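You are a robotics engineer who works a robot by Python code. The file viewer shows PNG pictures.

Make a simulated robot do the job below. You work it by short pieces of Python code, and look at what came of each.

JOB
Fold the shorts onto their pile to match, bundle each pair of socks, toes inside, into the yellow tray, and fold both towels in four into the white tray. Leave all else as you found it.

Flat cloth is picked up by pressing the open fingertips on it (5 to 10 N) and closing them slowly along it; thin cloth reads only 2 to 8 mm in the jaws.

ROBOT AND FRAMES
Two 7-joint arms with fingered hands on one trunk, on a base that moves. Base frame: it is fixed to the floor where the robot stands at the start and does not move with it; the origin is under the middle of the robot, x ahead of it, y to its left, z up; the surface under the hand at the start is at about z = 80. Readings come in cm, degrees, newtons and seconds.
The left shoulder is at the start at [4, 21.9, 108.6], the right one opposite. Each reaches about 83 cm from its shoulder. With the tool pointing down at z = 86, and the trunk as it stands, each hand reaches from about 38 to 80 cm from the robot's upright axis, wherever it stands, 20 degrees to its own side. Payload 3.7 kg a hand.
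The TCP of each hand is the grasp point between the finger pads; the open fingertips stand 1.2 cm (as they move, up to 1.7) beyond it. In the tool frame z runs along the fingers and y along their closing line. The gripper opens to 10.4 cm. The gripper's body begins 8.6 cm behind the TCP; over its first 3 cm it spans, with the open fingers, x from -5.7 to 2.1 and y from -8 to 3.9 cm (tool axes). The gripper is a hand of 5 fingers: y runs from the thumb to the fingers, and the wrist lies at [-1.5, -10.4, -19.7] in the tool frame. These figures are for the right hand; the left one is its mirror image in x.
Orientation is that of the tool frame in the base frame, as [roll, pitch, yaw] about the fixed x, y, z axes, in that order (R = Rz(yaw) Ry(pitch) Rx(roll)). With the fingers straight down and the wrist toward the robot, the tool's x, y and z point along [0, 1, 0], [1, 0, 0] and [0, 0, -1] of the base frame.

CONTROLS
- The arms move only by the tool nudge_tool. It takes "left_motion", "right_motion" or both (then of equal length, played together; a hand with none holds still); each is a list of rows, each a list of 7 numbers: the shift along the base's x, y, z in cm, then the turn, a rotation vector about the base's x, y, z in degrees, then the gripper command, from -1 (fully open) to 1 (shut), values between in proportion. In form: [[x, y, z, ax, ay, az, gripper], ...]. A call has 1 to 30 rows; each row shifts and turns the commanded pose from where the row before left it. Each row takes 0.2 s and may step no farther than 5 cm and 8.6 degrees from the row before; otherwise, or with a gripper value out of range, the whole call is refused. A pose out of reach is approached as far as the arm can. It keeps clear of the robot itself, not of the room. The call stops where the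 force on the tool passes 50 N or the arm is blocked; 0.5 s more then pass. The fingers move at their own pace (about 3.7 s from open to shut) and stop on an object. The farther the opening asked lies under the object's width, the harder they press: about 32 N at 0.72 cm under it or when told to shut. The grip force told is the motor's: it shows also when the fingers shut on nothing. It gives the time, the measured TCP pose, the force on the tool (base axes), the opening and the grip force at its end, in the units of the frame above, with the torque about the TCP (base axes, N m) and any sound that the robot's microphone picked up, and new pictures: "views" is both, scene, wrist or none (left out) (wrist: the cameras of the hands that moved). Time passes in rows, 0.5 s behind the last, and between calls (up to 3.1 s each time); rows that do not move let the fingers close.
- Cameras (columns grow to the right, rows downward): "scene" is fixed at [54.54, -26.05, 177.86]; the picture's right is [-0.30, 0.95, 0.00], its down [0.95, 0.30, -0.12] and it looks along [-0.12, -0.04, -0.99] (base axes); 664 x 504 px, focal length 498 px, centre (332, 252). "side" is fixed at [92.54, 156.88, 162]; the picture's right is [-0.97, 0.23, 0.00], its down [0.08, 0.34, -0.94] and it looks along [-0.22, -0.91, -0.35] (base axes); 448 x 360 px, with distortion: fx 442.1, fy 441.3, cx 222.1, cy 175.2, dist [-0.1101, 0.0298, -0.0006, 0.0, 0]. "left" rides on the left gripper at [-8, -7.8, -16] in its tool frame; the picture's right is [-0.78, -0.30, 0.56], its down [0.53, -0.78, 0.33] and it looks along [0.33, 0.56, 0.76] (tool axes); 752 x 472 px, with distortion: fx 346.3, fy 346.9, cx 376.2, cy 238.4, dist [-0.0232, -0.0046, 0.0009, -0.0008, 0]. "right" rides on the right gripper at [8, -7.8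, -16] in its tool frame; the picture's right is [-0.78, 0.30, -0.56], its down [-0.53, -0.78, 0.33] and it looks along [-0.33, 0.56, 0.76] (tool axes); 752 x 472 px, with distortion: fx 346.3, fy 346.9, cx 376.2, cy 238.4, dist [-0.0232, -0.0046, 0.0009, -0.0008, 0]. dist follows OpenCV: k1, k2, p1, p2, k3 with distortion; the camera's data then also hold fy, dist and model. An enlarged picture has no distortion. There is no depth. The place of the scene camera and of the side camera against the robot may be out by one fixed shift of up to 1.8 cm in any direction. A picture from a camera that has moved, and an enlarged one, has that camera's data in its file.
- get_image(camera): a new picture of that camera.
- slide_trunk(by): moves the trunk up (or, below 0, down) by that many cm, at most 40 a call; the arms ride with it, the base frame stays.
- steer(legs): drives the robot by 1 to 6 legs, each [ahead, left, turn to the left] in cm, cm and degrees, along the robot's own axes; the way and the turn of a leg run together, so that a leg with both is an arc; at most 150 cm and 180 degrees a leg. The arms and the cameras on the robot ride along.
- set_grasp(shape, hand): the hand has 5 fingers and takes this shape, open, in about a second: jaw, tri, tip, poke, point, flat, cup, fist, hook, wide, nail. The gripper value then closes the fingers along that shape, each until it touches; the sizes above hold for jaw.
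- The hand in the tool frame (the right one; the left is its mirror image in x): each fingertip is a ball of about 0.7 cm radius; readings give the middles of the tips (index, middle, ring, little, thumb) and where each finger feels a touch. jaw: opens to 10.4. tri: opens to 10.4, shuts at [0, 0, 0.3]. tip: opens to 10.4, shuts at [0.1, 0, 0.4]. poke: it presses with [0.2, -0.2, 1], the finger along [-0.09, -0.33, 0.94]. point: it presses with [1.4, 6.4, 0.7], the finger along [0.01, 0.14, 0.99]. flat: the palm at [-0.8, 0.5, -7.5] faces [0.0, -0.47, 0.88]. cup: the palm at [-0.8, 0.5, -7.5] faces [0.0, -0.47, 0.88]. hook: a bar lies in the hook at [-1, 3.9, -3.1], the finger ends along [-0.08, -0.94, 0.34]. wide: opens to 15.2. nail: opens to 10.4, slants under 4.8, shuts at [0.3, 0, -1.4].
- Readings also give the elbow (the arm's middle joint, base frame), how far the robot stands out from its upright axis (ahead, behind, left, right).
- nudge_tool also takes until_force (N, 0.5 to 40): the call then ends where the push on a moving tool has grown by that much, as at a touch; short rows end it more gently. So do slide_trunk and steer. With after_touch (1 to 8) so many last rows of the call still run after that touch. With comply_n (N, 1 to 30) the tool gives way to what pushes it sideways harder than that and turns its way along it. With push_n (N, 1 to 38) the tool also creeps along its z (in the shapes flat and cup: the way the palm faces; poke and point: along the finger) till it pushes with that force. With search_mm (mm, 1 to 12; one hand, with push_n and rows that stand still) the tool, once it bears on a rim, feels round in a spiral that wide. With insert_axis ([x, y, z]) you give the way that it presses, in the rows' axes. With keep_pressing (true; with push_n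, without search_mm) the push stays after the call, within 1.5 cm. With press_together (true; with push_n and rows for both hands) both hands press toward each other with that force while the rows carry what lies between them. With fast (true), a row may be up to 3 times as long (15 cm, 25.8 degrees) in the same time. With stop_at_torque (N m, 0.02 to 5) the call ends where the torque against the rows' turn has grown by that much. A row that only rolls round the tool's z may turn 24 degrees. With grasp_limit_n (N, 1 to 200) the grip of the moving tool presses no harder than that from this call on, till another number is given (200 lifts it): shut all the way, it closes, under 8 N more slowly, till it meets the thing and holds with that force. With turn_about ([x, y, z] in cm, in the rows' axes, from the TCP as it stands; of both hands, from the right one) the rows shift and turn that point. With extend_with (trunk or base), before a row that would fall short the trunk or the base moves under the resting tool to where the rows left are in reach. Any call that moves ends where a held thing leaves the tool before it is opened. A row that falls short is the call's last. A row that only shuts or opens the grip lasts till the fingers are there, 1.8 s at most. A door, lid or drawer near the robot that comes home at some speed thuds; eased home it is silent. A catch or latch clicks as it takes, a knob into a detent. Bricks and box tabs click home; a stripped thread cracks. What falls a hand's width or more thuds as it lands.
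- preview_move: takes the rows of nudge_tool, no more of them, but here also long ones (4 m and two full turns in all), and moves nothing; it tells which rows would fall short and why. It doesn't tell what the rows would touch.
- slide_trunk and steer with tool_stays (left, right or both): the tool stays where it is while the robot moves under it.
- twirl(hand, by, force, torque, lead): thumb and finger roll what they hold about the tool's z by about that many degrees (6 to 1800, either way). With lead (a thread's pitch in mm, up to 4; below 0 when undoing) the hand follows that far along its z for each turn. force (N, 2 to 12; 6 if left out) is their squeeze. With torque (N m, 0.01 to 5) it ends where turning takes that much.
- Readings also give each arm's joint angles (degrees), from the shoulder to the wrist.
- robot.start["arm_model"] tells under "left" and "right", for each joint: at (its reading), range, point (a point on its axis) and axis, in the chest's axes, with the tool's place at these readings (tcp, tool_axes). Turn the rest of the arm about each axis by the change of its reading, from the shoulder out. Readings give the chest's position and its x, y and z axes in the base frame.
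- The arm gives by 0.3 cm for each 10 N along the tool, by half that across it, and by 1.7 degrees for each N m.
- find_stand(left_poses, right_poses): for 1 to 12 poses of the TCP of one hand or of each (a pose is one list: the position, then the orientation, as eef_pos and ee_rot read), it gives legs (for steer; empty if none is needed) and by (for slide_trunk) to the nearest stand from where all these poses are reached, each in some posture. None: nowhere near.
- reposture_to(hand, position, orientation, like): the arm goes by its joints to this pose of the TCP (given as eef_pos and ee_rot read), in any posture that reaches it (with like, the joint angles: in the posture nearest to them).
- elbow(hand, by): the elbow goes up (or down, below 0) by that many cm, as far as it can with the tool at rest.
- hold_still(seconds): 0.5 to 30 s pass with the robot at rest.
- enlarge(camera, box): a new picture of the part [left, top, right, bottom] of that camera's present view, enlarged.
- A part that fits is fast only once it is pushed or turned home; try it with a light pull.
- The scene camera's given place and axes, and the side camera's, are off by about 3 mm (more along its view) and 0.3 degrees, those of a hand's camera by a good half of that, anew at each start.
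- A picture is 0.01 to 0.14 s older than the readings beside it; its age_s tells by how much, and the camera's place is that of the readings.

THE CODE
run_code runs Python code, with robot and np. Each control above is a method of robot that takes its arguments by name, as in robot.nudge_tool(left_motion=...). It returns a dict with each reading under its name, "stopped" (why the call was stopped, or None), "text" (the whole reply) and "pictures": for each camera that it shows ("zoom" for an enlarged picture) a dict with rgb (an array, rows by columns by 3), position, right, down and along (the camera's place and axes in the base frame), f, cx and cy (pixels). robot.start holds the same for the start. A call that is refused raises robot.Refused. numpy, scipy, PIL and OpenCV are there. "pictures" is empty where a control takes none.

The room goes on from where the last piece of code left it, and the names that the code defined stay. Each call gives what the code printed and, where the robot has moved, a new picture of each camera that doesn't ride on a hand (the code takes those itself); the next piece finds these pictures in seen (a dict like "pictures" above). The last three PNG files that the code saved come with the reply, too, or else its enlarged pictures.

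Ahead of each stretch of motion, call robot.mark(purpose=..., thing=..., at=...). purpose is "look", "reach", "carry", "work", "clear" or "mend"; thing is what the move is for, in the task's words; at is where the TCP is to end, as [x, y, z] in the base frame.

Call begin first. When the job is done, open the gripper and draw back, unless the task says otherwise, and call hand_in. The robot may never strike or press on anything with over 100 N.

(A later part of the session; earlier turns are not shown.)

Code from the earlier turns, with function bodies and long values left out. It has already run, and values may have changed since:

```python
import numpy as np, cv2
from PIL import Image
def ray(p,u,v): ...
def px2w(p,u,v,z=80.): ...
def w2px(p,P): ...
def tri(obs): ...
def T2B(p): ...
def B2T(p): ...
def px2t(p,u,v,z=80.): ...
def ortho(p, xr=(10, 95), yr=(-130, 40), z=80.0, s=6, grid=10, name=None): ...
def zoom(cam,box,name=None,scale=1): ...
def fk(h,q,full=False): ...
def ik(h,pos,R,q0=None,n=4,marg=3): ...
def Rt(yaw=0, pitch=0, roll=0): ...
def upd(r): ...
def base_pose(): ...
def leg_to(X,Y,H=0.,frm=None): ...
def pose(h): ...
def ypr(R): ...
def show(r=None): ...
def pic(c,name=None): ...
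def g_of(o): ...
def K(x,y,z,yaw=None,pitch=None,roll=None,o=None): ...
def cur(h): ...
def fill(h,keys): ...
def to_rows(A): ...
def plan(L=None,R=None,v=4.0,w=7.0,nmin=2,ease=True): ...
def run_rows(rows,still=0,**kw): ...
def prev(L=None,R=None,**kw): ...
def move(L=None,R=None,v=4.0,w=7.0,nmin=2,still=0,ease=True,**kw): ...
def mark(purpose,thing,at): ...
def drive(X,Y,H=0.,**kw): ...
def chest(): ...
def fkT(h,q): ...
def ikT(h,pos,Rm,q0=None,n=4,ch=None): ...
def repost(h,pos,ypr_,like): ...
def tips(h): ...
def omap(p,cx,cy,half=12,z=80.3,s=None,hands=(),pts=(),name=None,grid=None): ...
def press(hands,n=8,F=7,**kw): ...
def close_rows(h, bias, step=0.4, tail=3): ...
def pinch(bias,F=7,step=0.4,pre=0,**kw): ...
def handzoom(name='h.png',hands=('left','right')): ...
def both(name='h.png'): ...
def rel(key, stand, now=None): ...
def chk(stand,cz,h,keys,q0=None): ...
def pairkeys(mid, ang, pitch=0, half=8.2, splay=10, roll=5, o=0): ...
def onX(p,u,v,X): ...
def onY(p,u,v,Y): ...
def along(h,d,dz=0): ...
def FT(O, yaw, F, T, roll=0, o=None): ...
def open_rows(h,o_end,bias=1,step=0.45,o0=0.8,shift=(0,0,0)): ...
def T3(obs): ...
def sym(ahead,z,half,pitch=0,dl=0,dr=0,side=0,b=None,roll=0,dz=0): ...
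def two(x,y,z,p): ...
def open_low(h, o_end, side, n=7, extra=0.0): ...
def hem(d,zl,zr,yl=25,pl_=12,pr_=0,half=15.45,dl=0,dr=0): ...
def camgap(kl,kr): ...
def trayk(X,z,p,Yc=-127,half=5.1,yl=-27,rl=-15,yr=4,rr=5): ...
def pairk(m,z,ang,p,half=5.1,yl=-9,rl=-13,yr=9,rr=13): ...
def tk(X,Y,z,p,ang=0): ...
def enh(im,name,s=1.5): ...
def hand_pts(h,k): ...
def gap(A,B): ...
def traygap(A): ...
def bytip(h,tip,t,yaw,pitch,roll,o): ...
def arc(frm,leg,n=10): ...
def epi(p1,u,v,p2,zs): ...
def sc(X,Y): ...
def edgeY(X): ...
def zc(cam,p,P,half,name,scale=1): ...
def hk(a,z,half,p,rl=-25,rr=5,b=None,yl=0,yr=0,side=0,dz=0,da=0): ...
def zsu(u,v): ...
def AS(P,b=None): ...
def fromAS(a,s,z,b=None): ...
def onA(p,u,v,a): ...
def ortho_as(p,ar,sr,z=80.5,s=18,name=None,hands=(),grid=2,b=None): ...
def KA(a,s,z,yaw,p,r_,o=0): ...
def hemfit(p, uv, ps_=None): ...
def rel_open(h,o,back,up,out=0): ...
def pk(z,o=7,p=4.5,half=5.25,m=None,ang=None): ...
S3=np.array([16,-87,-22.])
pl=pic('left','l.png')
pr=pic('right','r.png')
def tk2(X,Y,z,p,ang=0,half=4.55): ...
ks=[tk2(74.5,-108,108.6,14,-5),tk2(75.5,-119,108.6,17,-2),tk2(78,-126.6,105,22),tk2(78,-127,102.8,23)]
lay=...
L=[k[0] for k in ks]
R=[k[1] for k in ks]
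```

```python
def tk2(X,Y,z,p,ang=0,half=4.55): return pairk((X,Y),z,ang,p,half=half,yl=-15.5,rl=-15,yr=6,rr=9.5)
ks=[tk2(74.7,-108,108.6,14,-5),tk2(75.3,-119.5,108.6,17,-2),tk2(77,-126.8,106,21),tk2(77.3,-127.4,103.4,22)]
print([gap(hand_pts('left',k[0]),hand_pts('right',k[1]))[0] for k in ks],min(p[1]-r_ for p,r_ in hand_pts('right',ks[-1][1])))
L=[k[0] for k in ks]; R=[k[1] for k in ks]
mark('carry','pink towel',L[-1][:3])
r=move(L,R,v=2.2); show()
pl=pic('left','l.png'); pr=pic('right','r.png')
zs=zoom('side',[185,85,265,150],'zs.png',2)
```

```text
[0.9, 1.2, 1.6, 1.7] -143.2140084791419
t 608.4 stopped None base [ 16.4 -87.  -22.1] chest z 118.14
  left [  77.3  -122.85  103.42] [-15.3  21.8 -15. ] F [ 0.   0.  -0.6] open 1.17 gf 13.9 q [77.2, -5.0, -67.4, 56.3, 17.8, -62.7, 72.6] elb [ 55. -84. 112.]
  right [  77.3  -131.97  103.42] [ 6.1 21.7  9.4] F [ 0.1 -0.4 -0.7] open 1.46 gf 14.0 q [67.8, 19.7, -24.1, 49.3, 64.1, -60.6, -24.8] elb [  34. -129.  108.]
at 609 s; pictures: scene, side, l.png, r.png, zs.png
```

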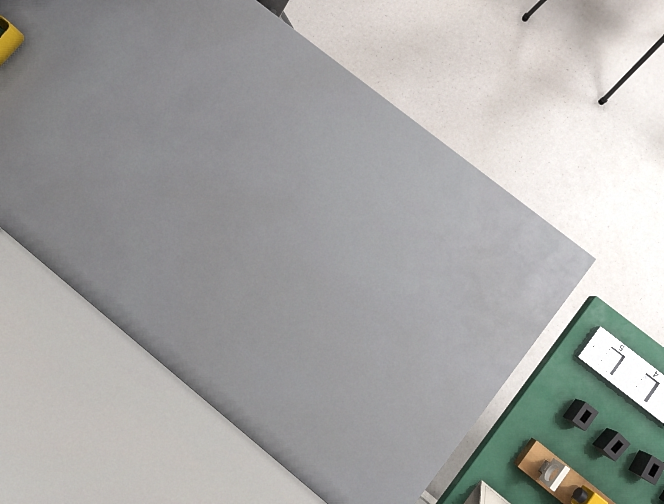

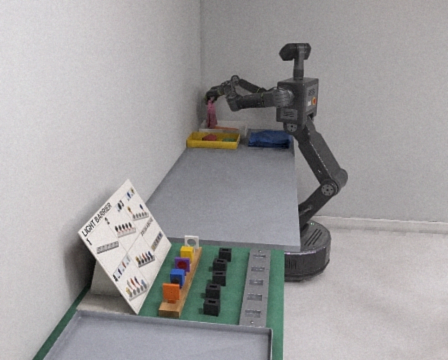

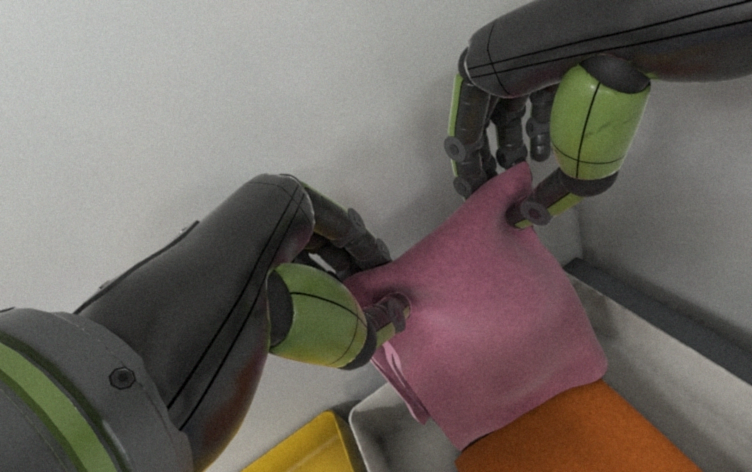

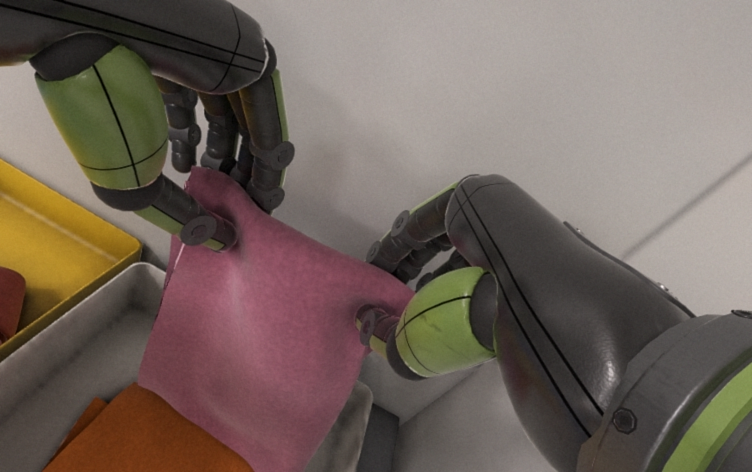

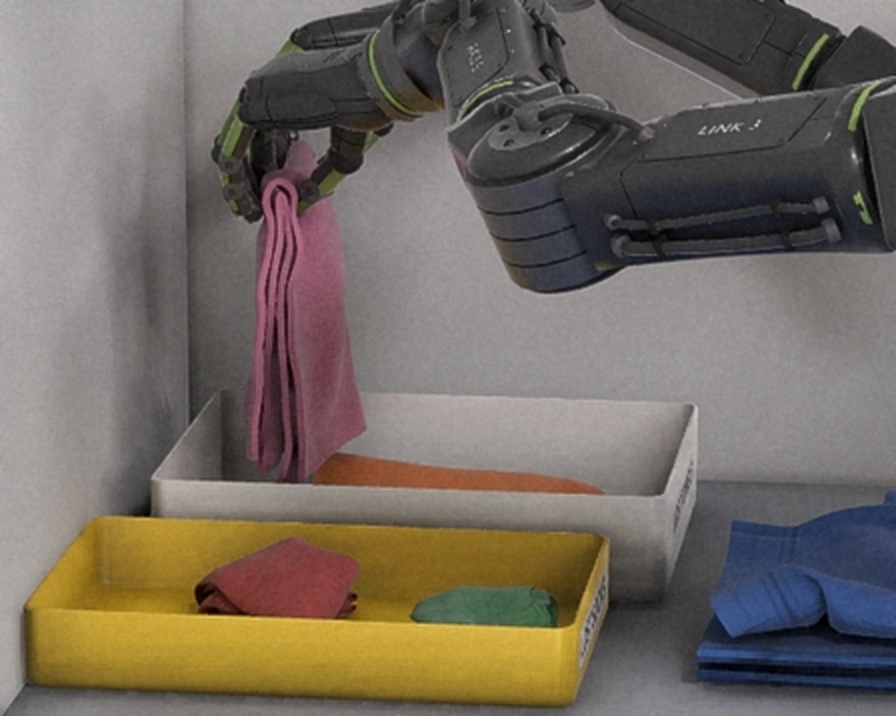

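```python
for nm,uv,Y in [('Touter',(258,472),-120.3),('Ninner',(281,481),-120.5),('Nouter',(303,481),-120.5),('Nright',(364,433),-134.5),('ridgeL',(280,178),-120.5),('orangeFR',(338,454),-135.3),('orangeNR',(600,491),-135.3)]:
    print(nm,onY(zs,uv[0]/2,uv[1]/2,Y).round(1))
print('N left corner',T3([(pl,461,450),(pr,137,381)]), 'side',T3([(pl,461,450),(zs,303/2,481/2)]))
print('N right corner',T3([(pl,606,374),(zs,364/2,433/2)]))
print('TCP by side',onY(zs,285/2,215/2,-122.85).round(1))
```

```text
Touter [  79.7 -120.3   85.9]
Ninner [  78.3 -120.5   85.3]
Nouter [  76.8 -120.5   85.4]
Nright [  74.9 -134.5   85.2]
ridgeL [  78.1 -120.5  104.9]
orangeFR [  76.7 -135.3   83.5]
orangeNR [  59.  -135.3   81.6]
N left corner (array([  76.3, -121.5,   85.2]), array([0.41, 0.41])) side (array([  76.9, -121.4,   85.1]), array([0.11, 0.11]))
N right corner (array([  74.7, -134.8,   85.1]), array([0.22, 0.22]))
TCP by side [  78.2 -122.8  102.1]
at 609 s; pictures: none, as the robot has not moved
```

```python
lay=[tk2(77.1,-127.4,101.6,23),tk2(75.2,-127.4,100.6,24),tk2(71.8,-127.4,99.4,25),tk2(66.3,-127.4,94.4,25),tk2(62.3,-127.4,89.3,24),tk2(60.9,-127.4,87,22),tk2(60.3,-127.4,85.6,21)]
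L=[k[0] for k in lay]; R=[k[1] for k in lay]
print(traygap(hand_pts('left',L[-1])),traygap(hand_pts('right',R[-1])))
mark('carry','pink towel',L[-1][:3])
r=move(L,R,v=1.5); show()
pl=pic('left','l.png'); pr=pic('right','r.png')
zs=zoom('side',[190,100,260,150],'zs.png',2)
```

```text
[(1.1, 'near', 15), (2.8, 'near', 16), (3.1, 'left', 3)] [(1.0, 'near', 15), (2.9, 'near', 16), (3.5, 'right', 3)]
t 613.5 stopped None base [ 16.3 -87.  -22.1] chest z 118.15
  left [  60.22 -122.82   85.63] [-15.6  21.5 -14.9] F [ 0.2 -1.  -0.2] open 1.15 gf 14.1 q [61.1, -5.8, -91.3, 75.2, 1.0, -74.6, 103.6] elb [ 52. -83. 103.]
  right [  60.24 -131.94   85.52] [ 5.9 21.3  9.9] F [-0.2  0.9  0. ] open 1.46 gf 14.0 q [23.7, 36.3, -13.8, 85.9, 71.2, -50.7, -26.2] elb [  16. -130.   95.]
at 614 s; pictures: scene, side, l.png, r.png, zs.png
```

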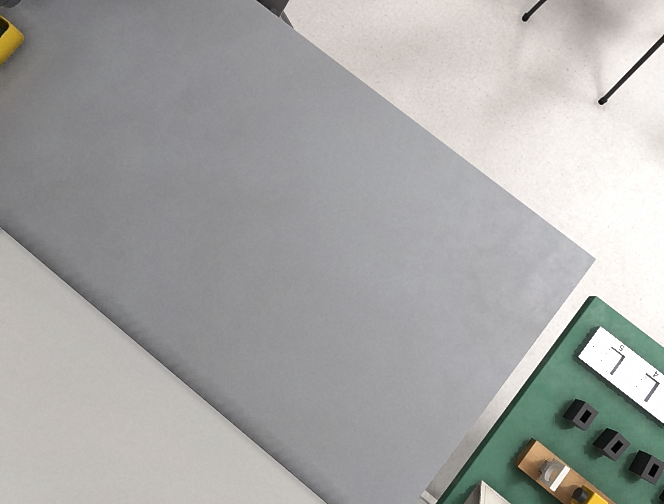

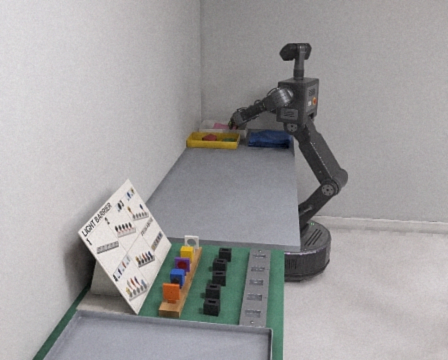

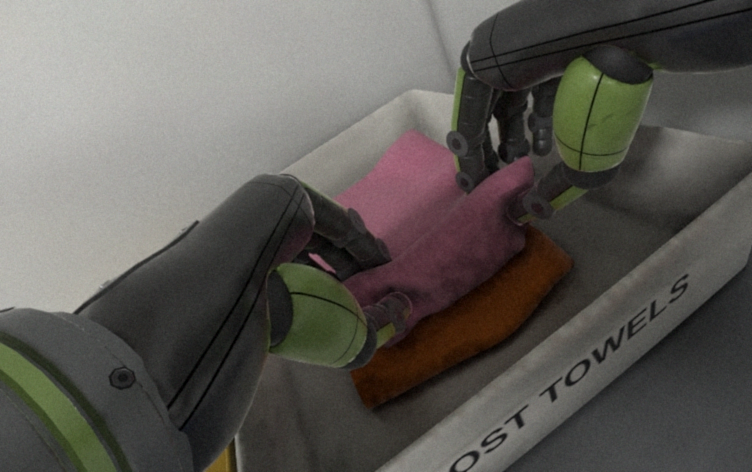

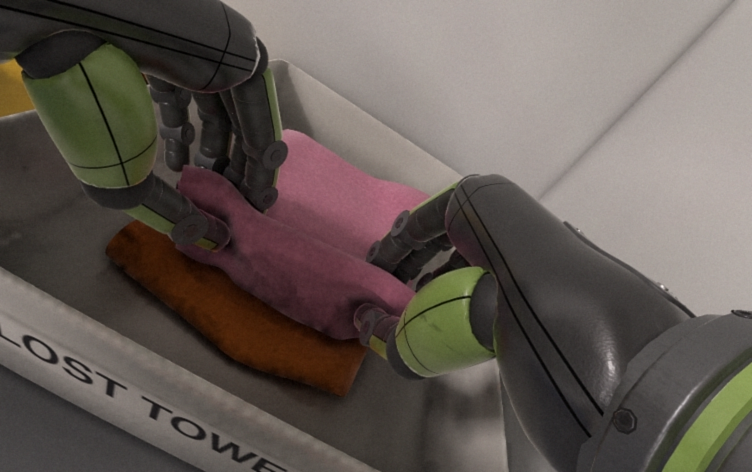

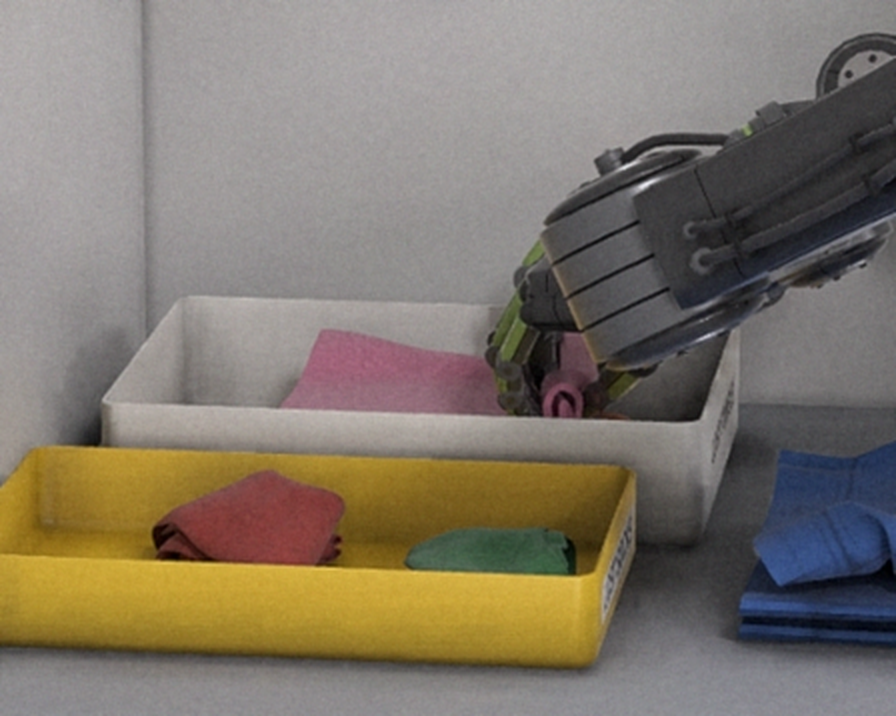

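```python
print('far right',T3([(pl,410,130),(zs,322/2,330/2)]))
print('far left',[px2t(pr,288,129,z_).round(1) for z_ in (83.5,84.5,85.5)], onY(zs,283/2,408/2,-121).round(1))
print('N bulge',[px2t(pr,*uv,83.3).round(1) for uv in [(215,268),(260,300),(310,327),(345,340)]],[px2t(pl,*uv,83.3).round(1) for uv in [(392,345),(430,318),(480,285),(525,248)]])
print('orange near',[px2t(pr,*uv,81).round(1) for uv in [(106,250),(240,365),(344,395)]],[px2t(pl,*uv,81).round(1) for uv in [(370,408),(510,338),(573,263)]])
zl=zoom('left',[300,100,600,420],'zl.png',1.4); zr=zoom('right',[90,100,460,410],'zr.png',1.4)
```

```text
far right (array([  76.5, -134.5,   86.3]), array([0.07, 0.07]))
far left [array([  77.2, -119.5,   83.5]), array([  75.2, -120.1,   84.5]), array([  73.1, -120.7,   85.5])] [  76.7 -121.    85. ]
N bulge [array([  58.9, -124. ,   83.3]), array([  58.6, -126.9,   83.3]), array([  58.7, -129.9,   83.3]), array([  59.1, -132. ,   83.3])] [array([  59.4, -121.9,   83.3]), array([  59.3, -124.6,   83.3]), array([  59.1, -128. ,   83.3]), array([  59.3, -131.6,   83.3])]
orange near [array([  58.2, -118.4,   81. ]), array([  56.2, -127.8,   81. ]), array([  57.6, -133.7,   81. ])] [array([  58.6, -118.8,   81. ]), array([  56.8, -127.6,   81. ]), array([  58.1, -133.8,   81. ])]
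at 614 s; pictures: zl.png, zr.png
```

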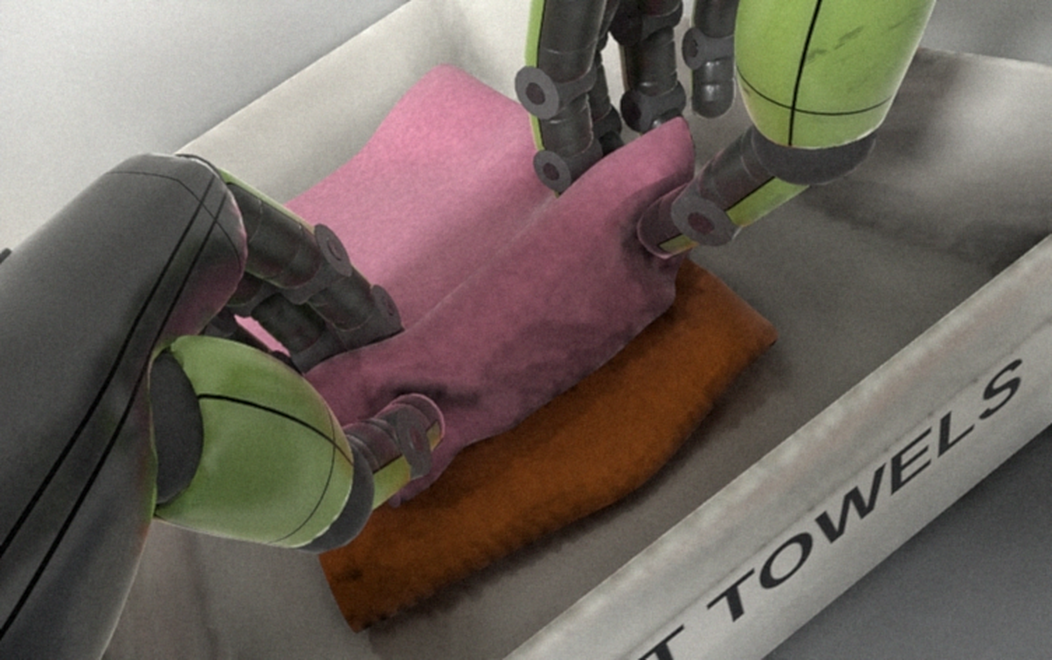

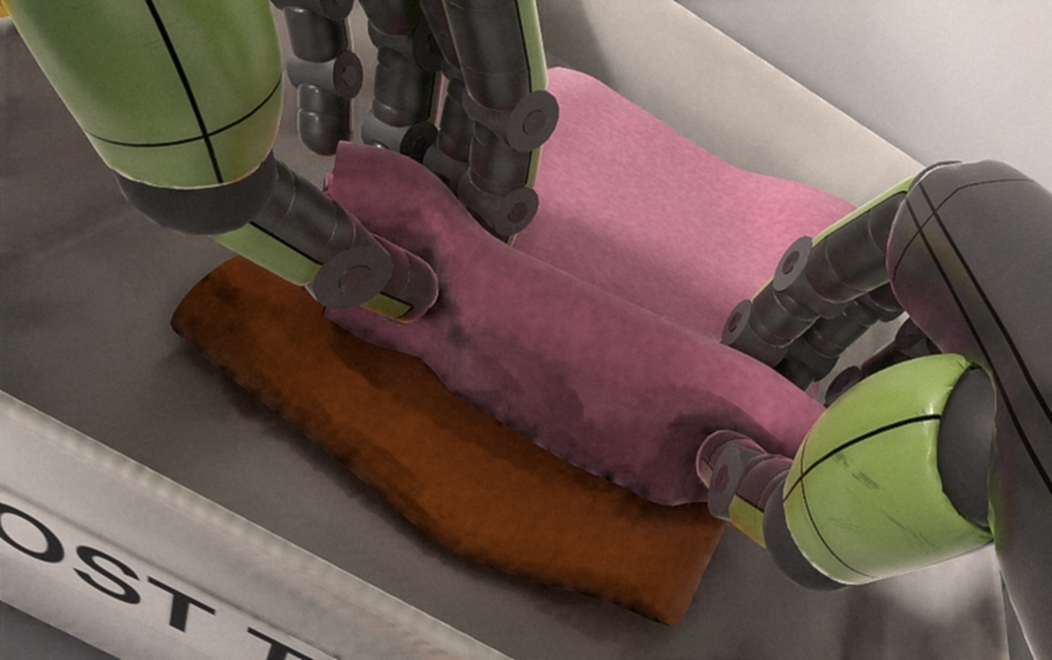

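```python
def wo(k,o): 
    a,b_=[list(x) for x in k]; a[6]=b_[6]=o; return a,b_
k1=tk2(59.1,-127.4,86.3,20)
opn=[wo(tk2(59.1+d,-127.4,86.3+d*.45,20),o) for d,o in ((0,1.5),(0.1,2.0),(0.25,2.5),(0.4,3.0),(0.55,3.5),(0.7,4.0),(0.8,4.4))]
up=[wo(tk2(60.0,-127.4,89,19,half=4.8),4.6),wo(tk2(60.5,-126.5,97,13,half=6.2),4.6)]
for k in [k1]+opn+up: print(traygap(hand_pts('left',k[0]))[0],traygap(hand_pts('right',k[1]))[0],gap(hand_pts('left',k[0]),hand_pts('right',k[1])),round(min(p[1]-r_ for p,r_ in hand_pts('right',k[1])),1))
```

```text
(1.7, 'near', 15) (1.8, 'near', 15) (1.5, 19, 19) -143.2
(1.7, 'near', 15) (1.8, 'near', 15) (1.5, 19, 19) -143.2
(1.7, 'near', 15) (1.7, 'near', 14) (1.5, 19, 19) -143.2
(1.8, 'near', 14) (1.6, 'near', 14) (1.5, 19, 19) -143.2
(1.7, 'near', 14) (1.6, 'near', 14) (1.5, 19, 19) -143.2
(1.7, 'near', 14) (1.5, 'near', 14) (1.5, 19, 19) -143.2
(1.6, 'near', 14) (1.4, 'near', 14) (1.5, 19, 19) -143.2
(1.5, 'near', 14) (1.3, 'near', 14) (1.5, 19, 19) -143.2
(2.9, 'near', 14) (2.8, 'near', 14) (1.9, 19, 19) -143.4
(9.9, 'near', 4) (9.9, 'near', 4) (4.1, 19, 19) -143.7
at 614 s; pictures: none, as the robot has not moved
```

```python
mark('carry','pink towel',k1[0][:3])
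r=move([k1[0]],[k1[1]],v=0.5,nmin=3)
mark('clear','pink towel',up[-1][0][:3])
rows={h:to_rows(np.array([cur(h)]+[k[i] for k in opn],float)) for i,h in enumerate(('left','right'))}
r=run_rows(rows,still=1)
up=[wo(tk2(60.0,-127.4,89.3,19,half=4.8),4.6),(K(60.5,-116.5,97,-24,12,-14,4.6),K(60.3,-131.5,97,6,10,9,4.6))]
r=move([k[0] for k in up],[k[1] for k in up],v=1.8); show()
pl=pic('left','l.png'); pr=pic('right','r.png')
zs=zoom('side',[190,100,260,150],'zs.png',2)
```

```text
t 618.8 stopped None base [ 16.3 -87.  -22.1] chest z 118.13
  left [  60.37 -116.5    97.03] [-23.9  12.2 -14.4] F [ 0.3 -0.2 -0.3] open 4.45 gf 0.1 q [74.3, 9.4, -81.7, 98.9, 27.1, -80.2, 89.9] elb [ 58. -77. 110.]
  right [  60.22 -131.56   97.03] [ 5.8 10.   9.5] F [-0.1 -0.4 -0.6] open 4.5 gf 0.1 q [42.4, 40.2, -19.7, 91.2, 65.9, -73.5, -5.5] elb [  21. -134.  101.]
at 619 s; pictures: scene, side, l.png, r.png, zs.png
```

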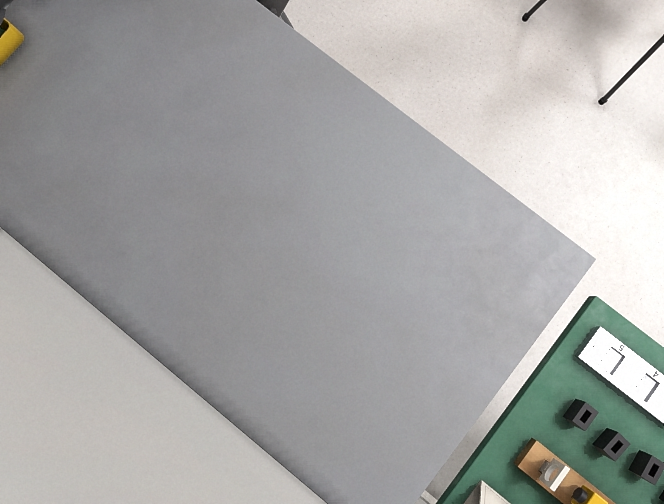

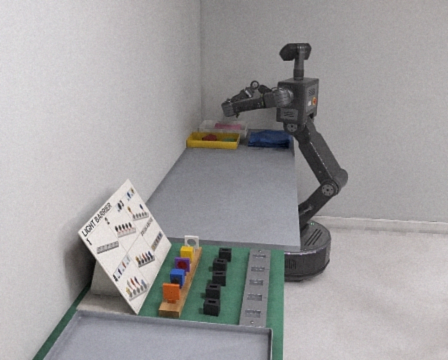

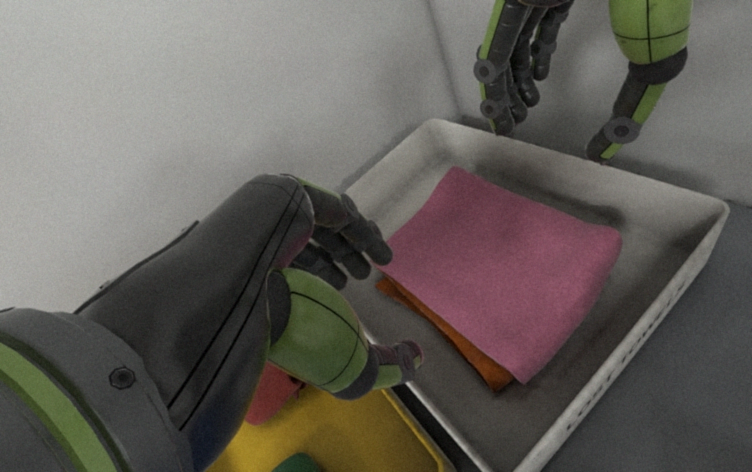

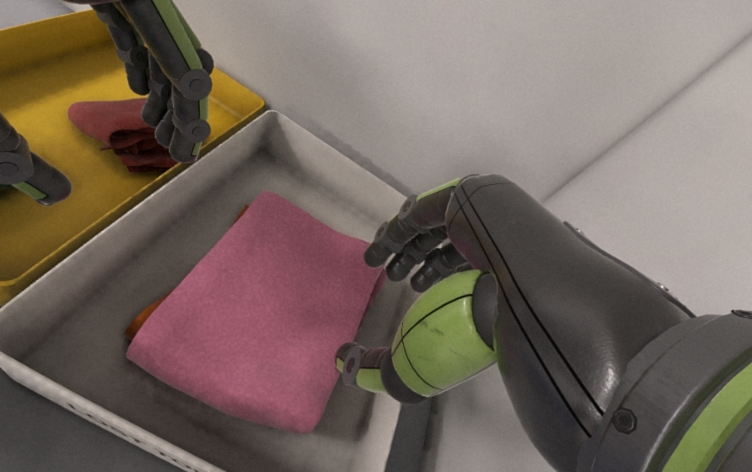

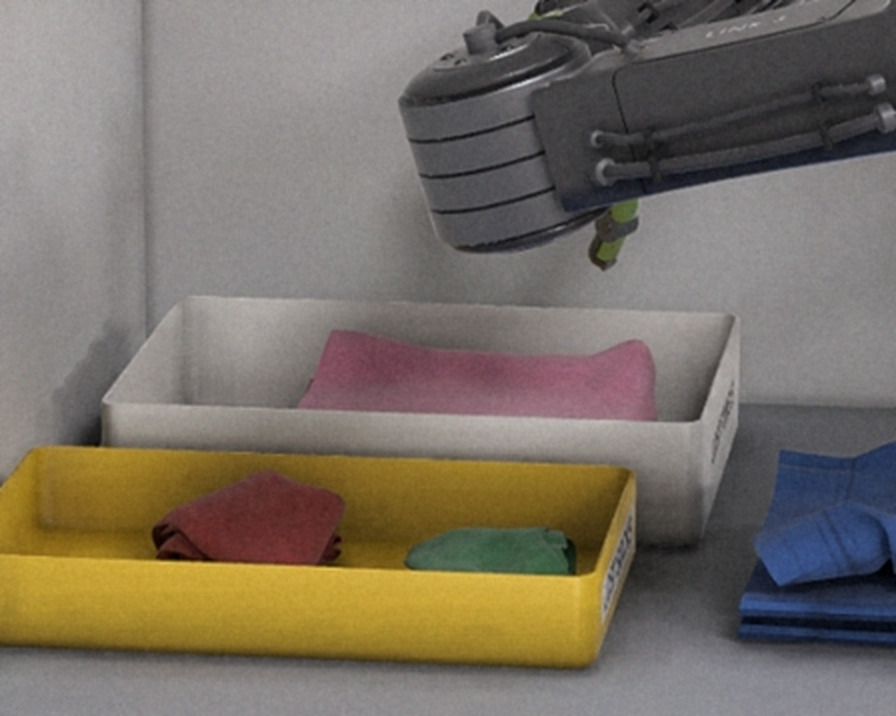

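```python
zl=zoom('left',[360,150,640,400]); zr=zoom('right',[110,170,400,445])
def bright(p,name,g=1.6,s=1.4):
    im=np.clip(p['rgb'].astype(float)*g,0,255).astype(np.uint8); I=Image.fromarray(im); I.resize((int(I.width*s),int(I.height*s)),Image.LANCZOS).save(name)
bright(zl,'zl.png'); bright(zr,'zr.png',1.4)
print('near L',T3([(pl,524,382),(pr,127,354)]),'near R',T3([(pl,621,235),(pr,310,430)]))
print('far R',T3([(pl,454,166),(zs,333/2,330/2)]),'far L',px2t(pr,266,192,84).round(1))
zl3=zoom('left',[365,225,465,325]); bright(zl3,'zl3.png',1.9,1.2)
```

```text
near L (array([  55.7, -120.6,   83.9]), array([0.27, 0.27])) near R (array([  56.5, -134. ,   86.6]), array([0.41, 0.41]))
far R (array([  75.8, -134.4,   86.3]), array([0.04, 0.04])) far L [  74.8 -119.9   84. ]
at 619 s; pictures: zl.png, zr.png, zl3.png
```

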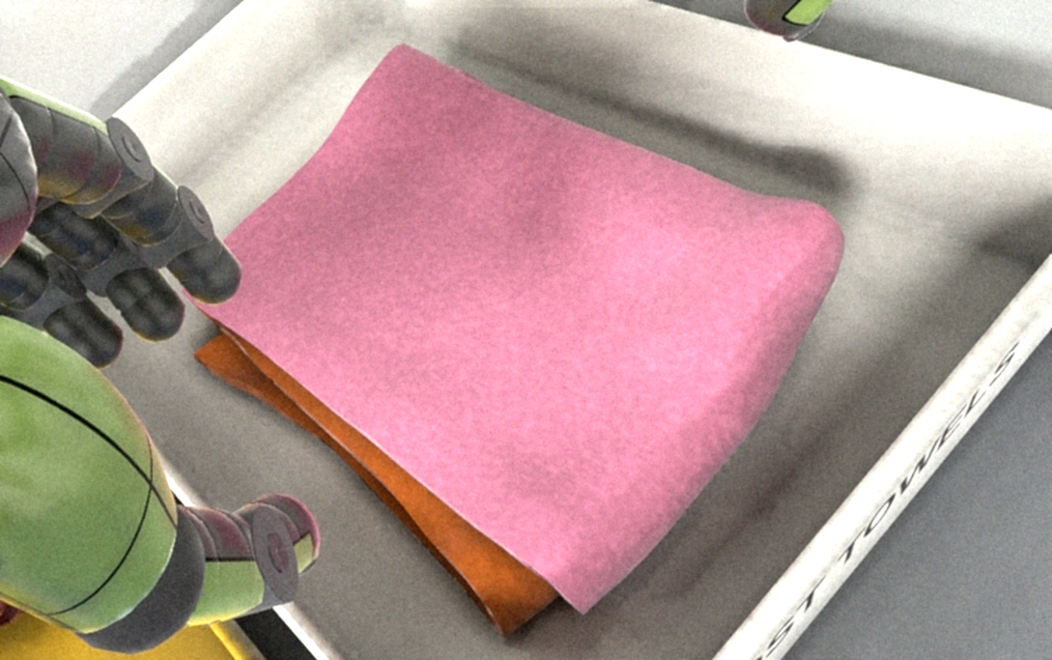

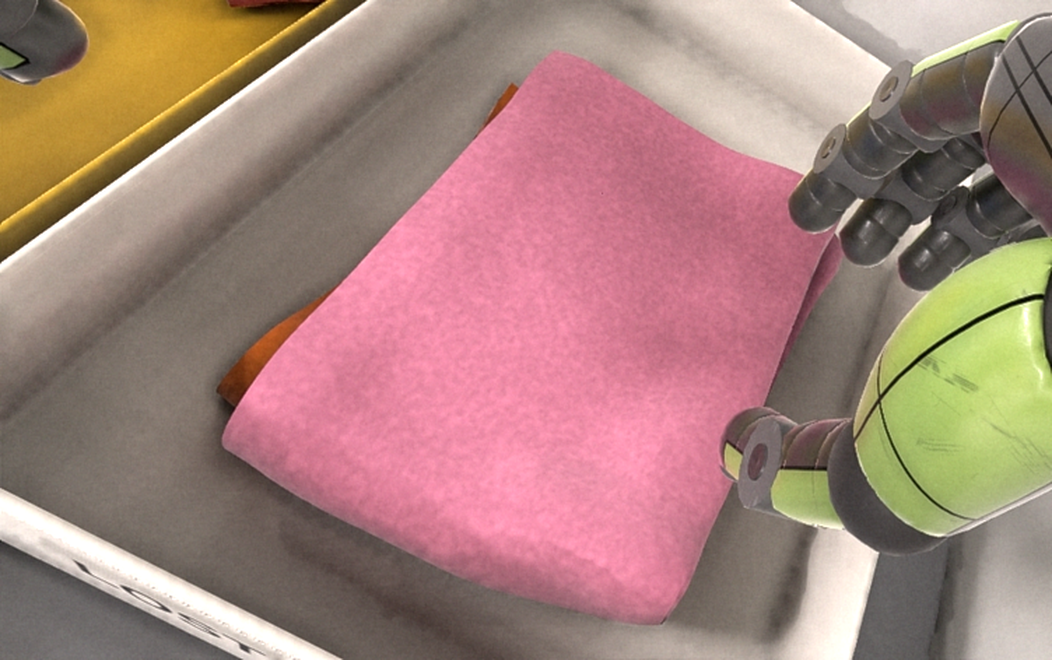

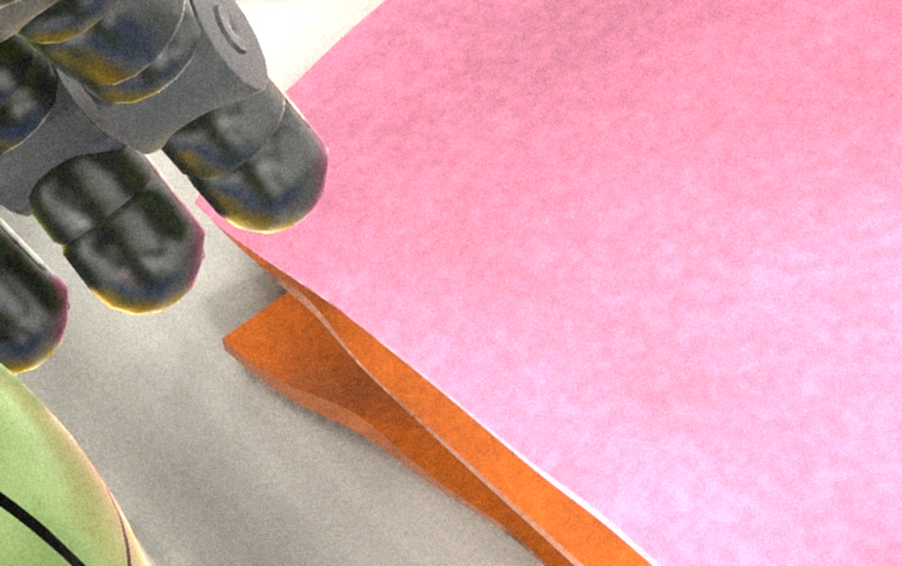

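```python
L=[K(60,-99,101,-50,18,-10,10.4)]; R=[K(52,-122,104,-5,8,8,10.4)]
prev(L,R,v=2.5)
P,rows=plan(L,R,v=2.5); print([gap(hand_pts('left',a),hand_pts('right',b_))[0] for a,b_ in zip(P['left'],P['right'])])
mark('clear','pink towel',L[-1][:3])
r=move(L,R,v=2.2,still=2); show()
pl=pic('left','l.png'); pr=pic('right','r.png')
zl=zc('left',pl,(66,-123,83),95,None); bright(zl,'zl.png',1.5)
```

```text
9 rows: every row is in reach
left fingertips at the last pose, as now bent (base frame): [[20.7, -117.0, 101.6], [22.3, -116.5, 101.3], [23.9, -115.9, 101.4], [25.4, -115.3, 102.4], [19.4, -111.3, 99.7]]
right fingertips at the last pose, as now bent (base frame): [[7.7, -133.2, 104.1], [7.0, -134.8, 103.9], [6.2, -136.3, 104.1], [5.6, -137.9, 105.1], [2.0, -131.1, 103.3]]
[8.3, 8.9, 10.3, 11.7, 13.2, 14.3, 15.1, 15.9, 16.7, 17.2]
t 621.9 stopped None base [ 16.3 -87.  -22.1] chest z 118.19
  left [ 60.04 -99.   100.95] [-50.1  17.8  -9.8] F [-0.2  0.2 -0.4] open 9.92 gf 0.1 q [76.2, 50.3, -79.0, 129.4, 43.0, -55.4, 62.8] elb [ 56. -55. 113.]
  right [  52.08 -121.92  103.96] [-4.9  8.   7.7] F [-0.1 -0.6 -0.5] open 10.4 gf 0.1 q [41.9, 44.0, -19.6, 125.7, 55.9, -91.3, 31.9] elb [  19. -135.  102.]
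at 622 s; pictures: scene, side, l.png, r.png, zl.png
```

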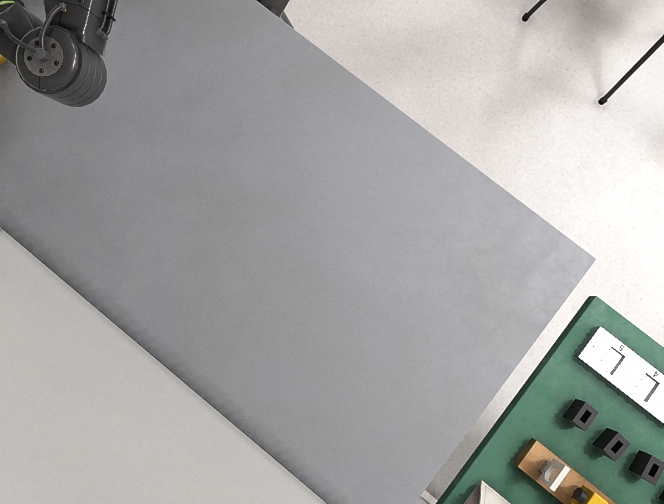

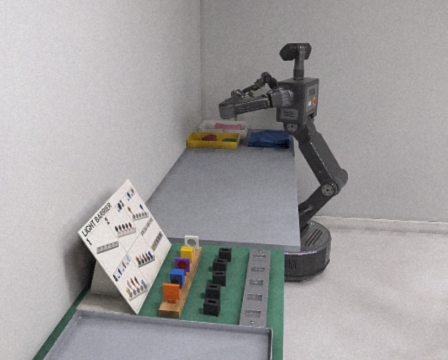

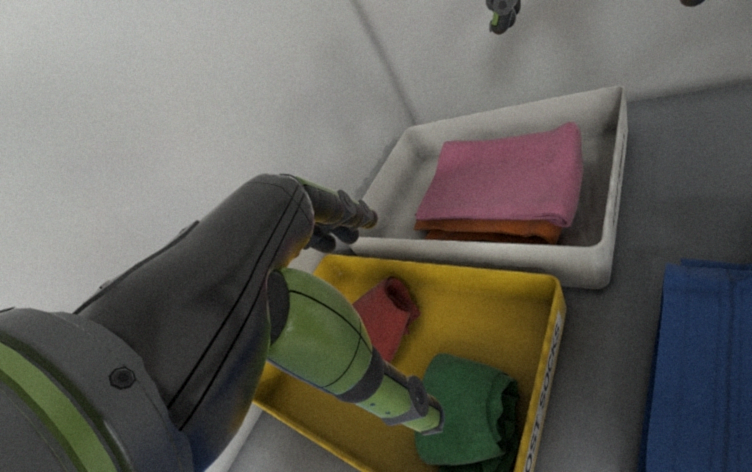

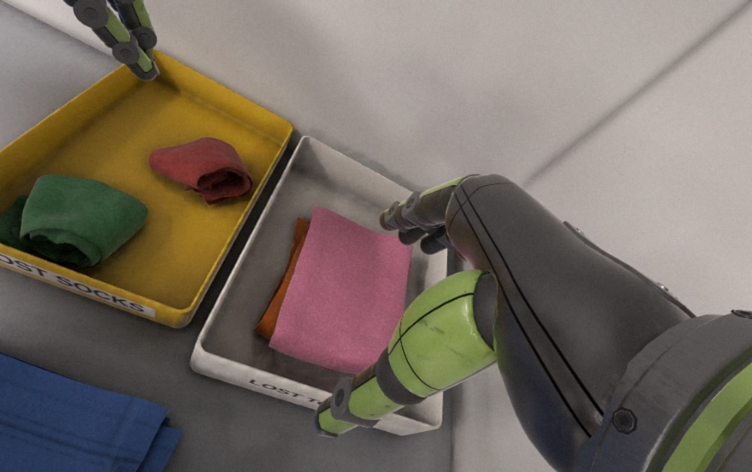

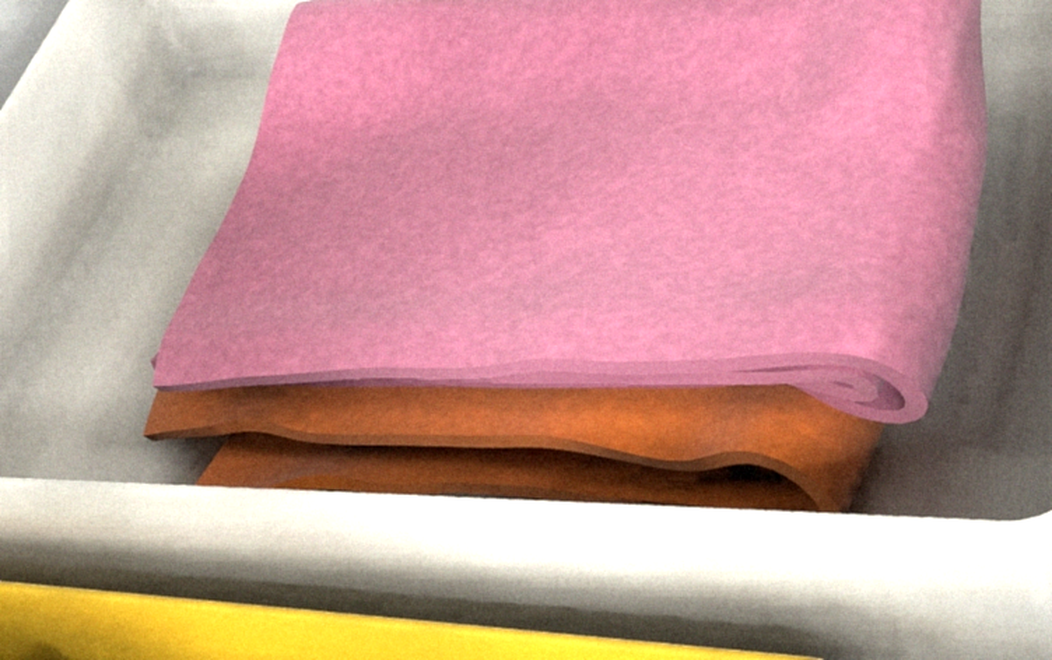

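```python
zr=zoom('right',[0,110,290,300]); bright(zr,'zr.png',1.7,1.3)
zs=zoom('side',[180,110,300,160],'zs.png',2.4)
zl=zoom('left',[340,260,560,472]); bright(zl,'zl.png',1.9,1.2)
```

```text
at 622 s; pictures: zr.png, zs.png, zl.png
```

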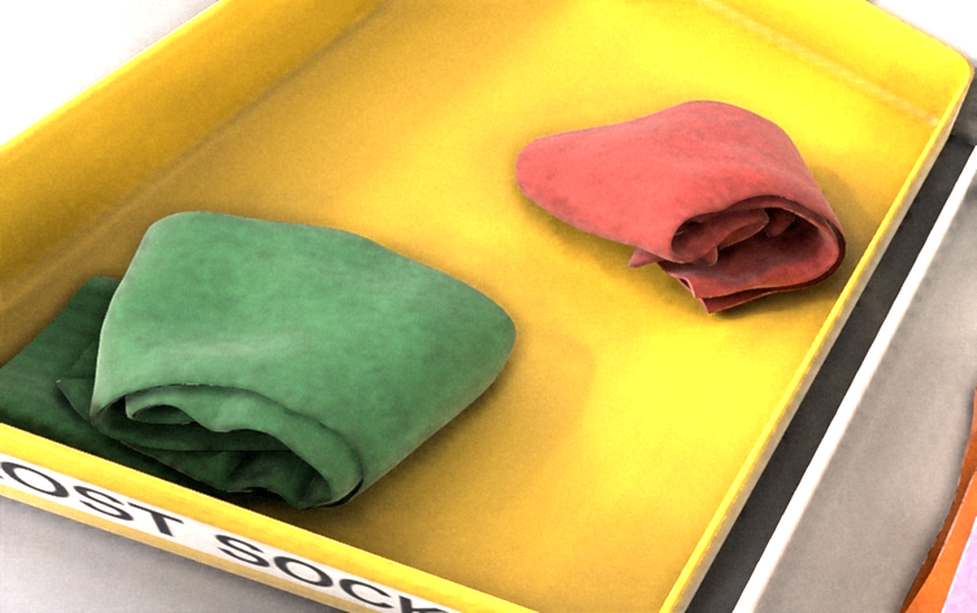

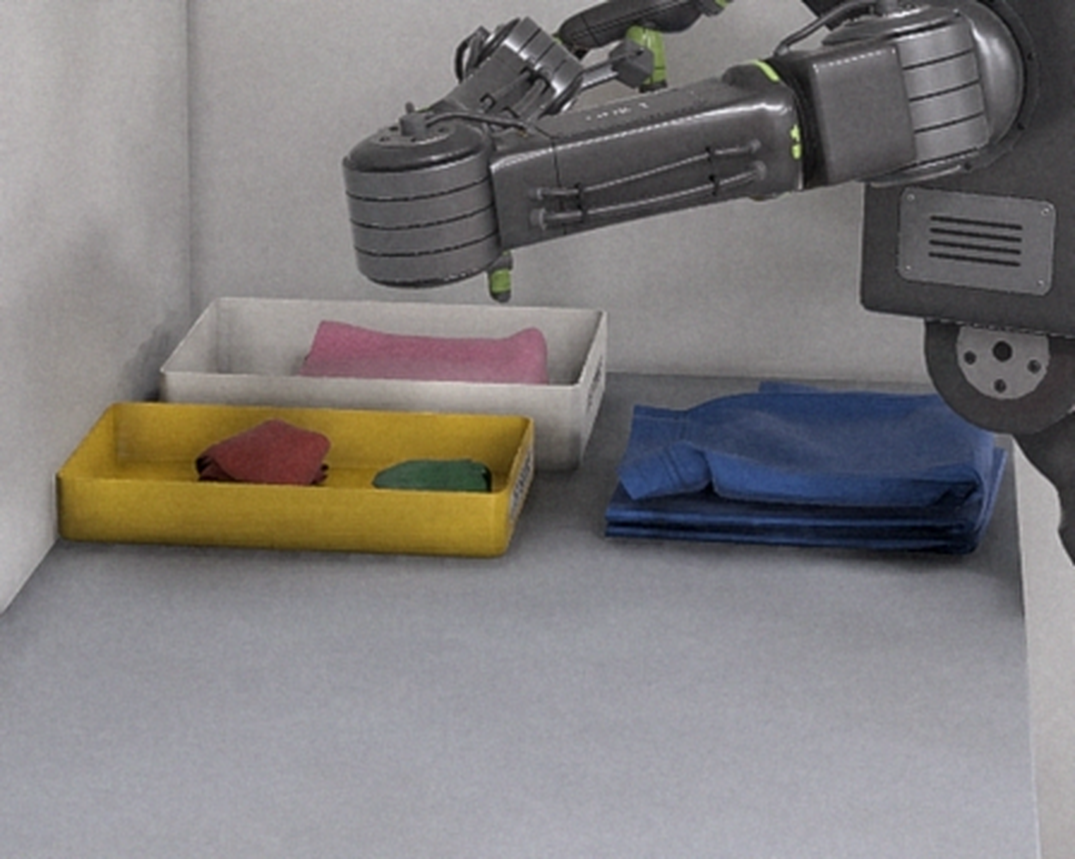

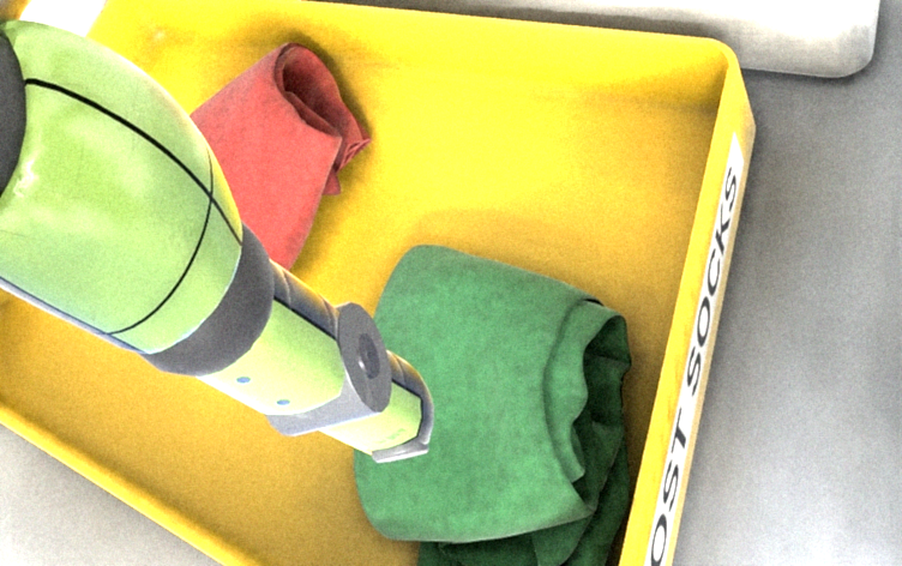

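```python
a=omap(pr,68,-101,half=16,z=82.5,grid=2); b_=omap(pl,68,-101,half=16,z=82.5,grid=2)
Image.fromarray(np.clip(np.hstack([a,b_]).astype(float)*1.5,0,255).astype(np.uint8)).save('o.png')
print('cuff',[px2t(pr,*uv,81.2).round(1) for uv in [(20,197),(0,216)]],'roll',[px2t(pr,*uv,83).round(1) for uv in [(42,177),(20,237),(148,210),(100,260)]])
import os; print([f for f in os.listdir('.') if f.endswith('.png')])
```

```text
cuff [array([ 61.3, -92.9,  81.2]), array([ 58.7, -93. ,  81.2])] roll [array([ 63.3, -93.9,  83. ]), array([ 56.9, -96.5,  83. ]), array([  64.6, -103.4,   83. ]), array([  57.6, -102.9,   83. ])]
['l1.png', 'o3.png', 'left0.png', 'r1.png', 'r.png', 'zr3.png', 'zz.png', 'zr2.png', 'zs2.png', 'zo.png', 'zl3.png', 'h.png', 'scene.png', 'zl2.png', 'side0.png', 'zp1.png', 'z3.png', 'z1.png', 'o1.png', 'right0.png', 'l.png', 'scene0.png', 'zp.png', 'z4.png', 'zt.png', 'zr.png', 'zs1.png', 'o2.png', 'pink.png', 'z2.png', 'zo2.png', 'zl.png', 'o.png', 'zs.png', 'side.png', 'zo1.png', 'b.png']
at 622 s; pictures: o.png
```

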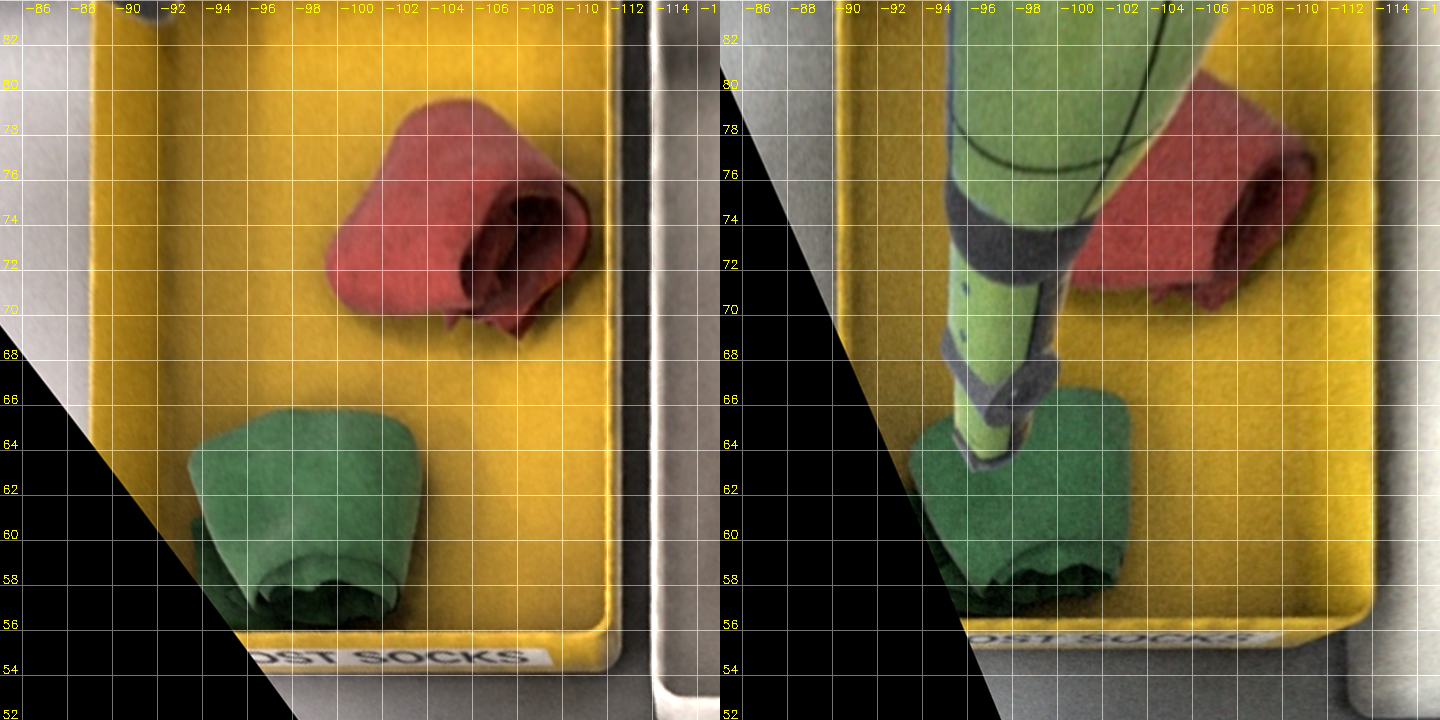

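Request:
hand_in()

```text
Handed in.
```

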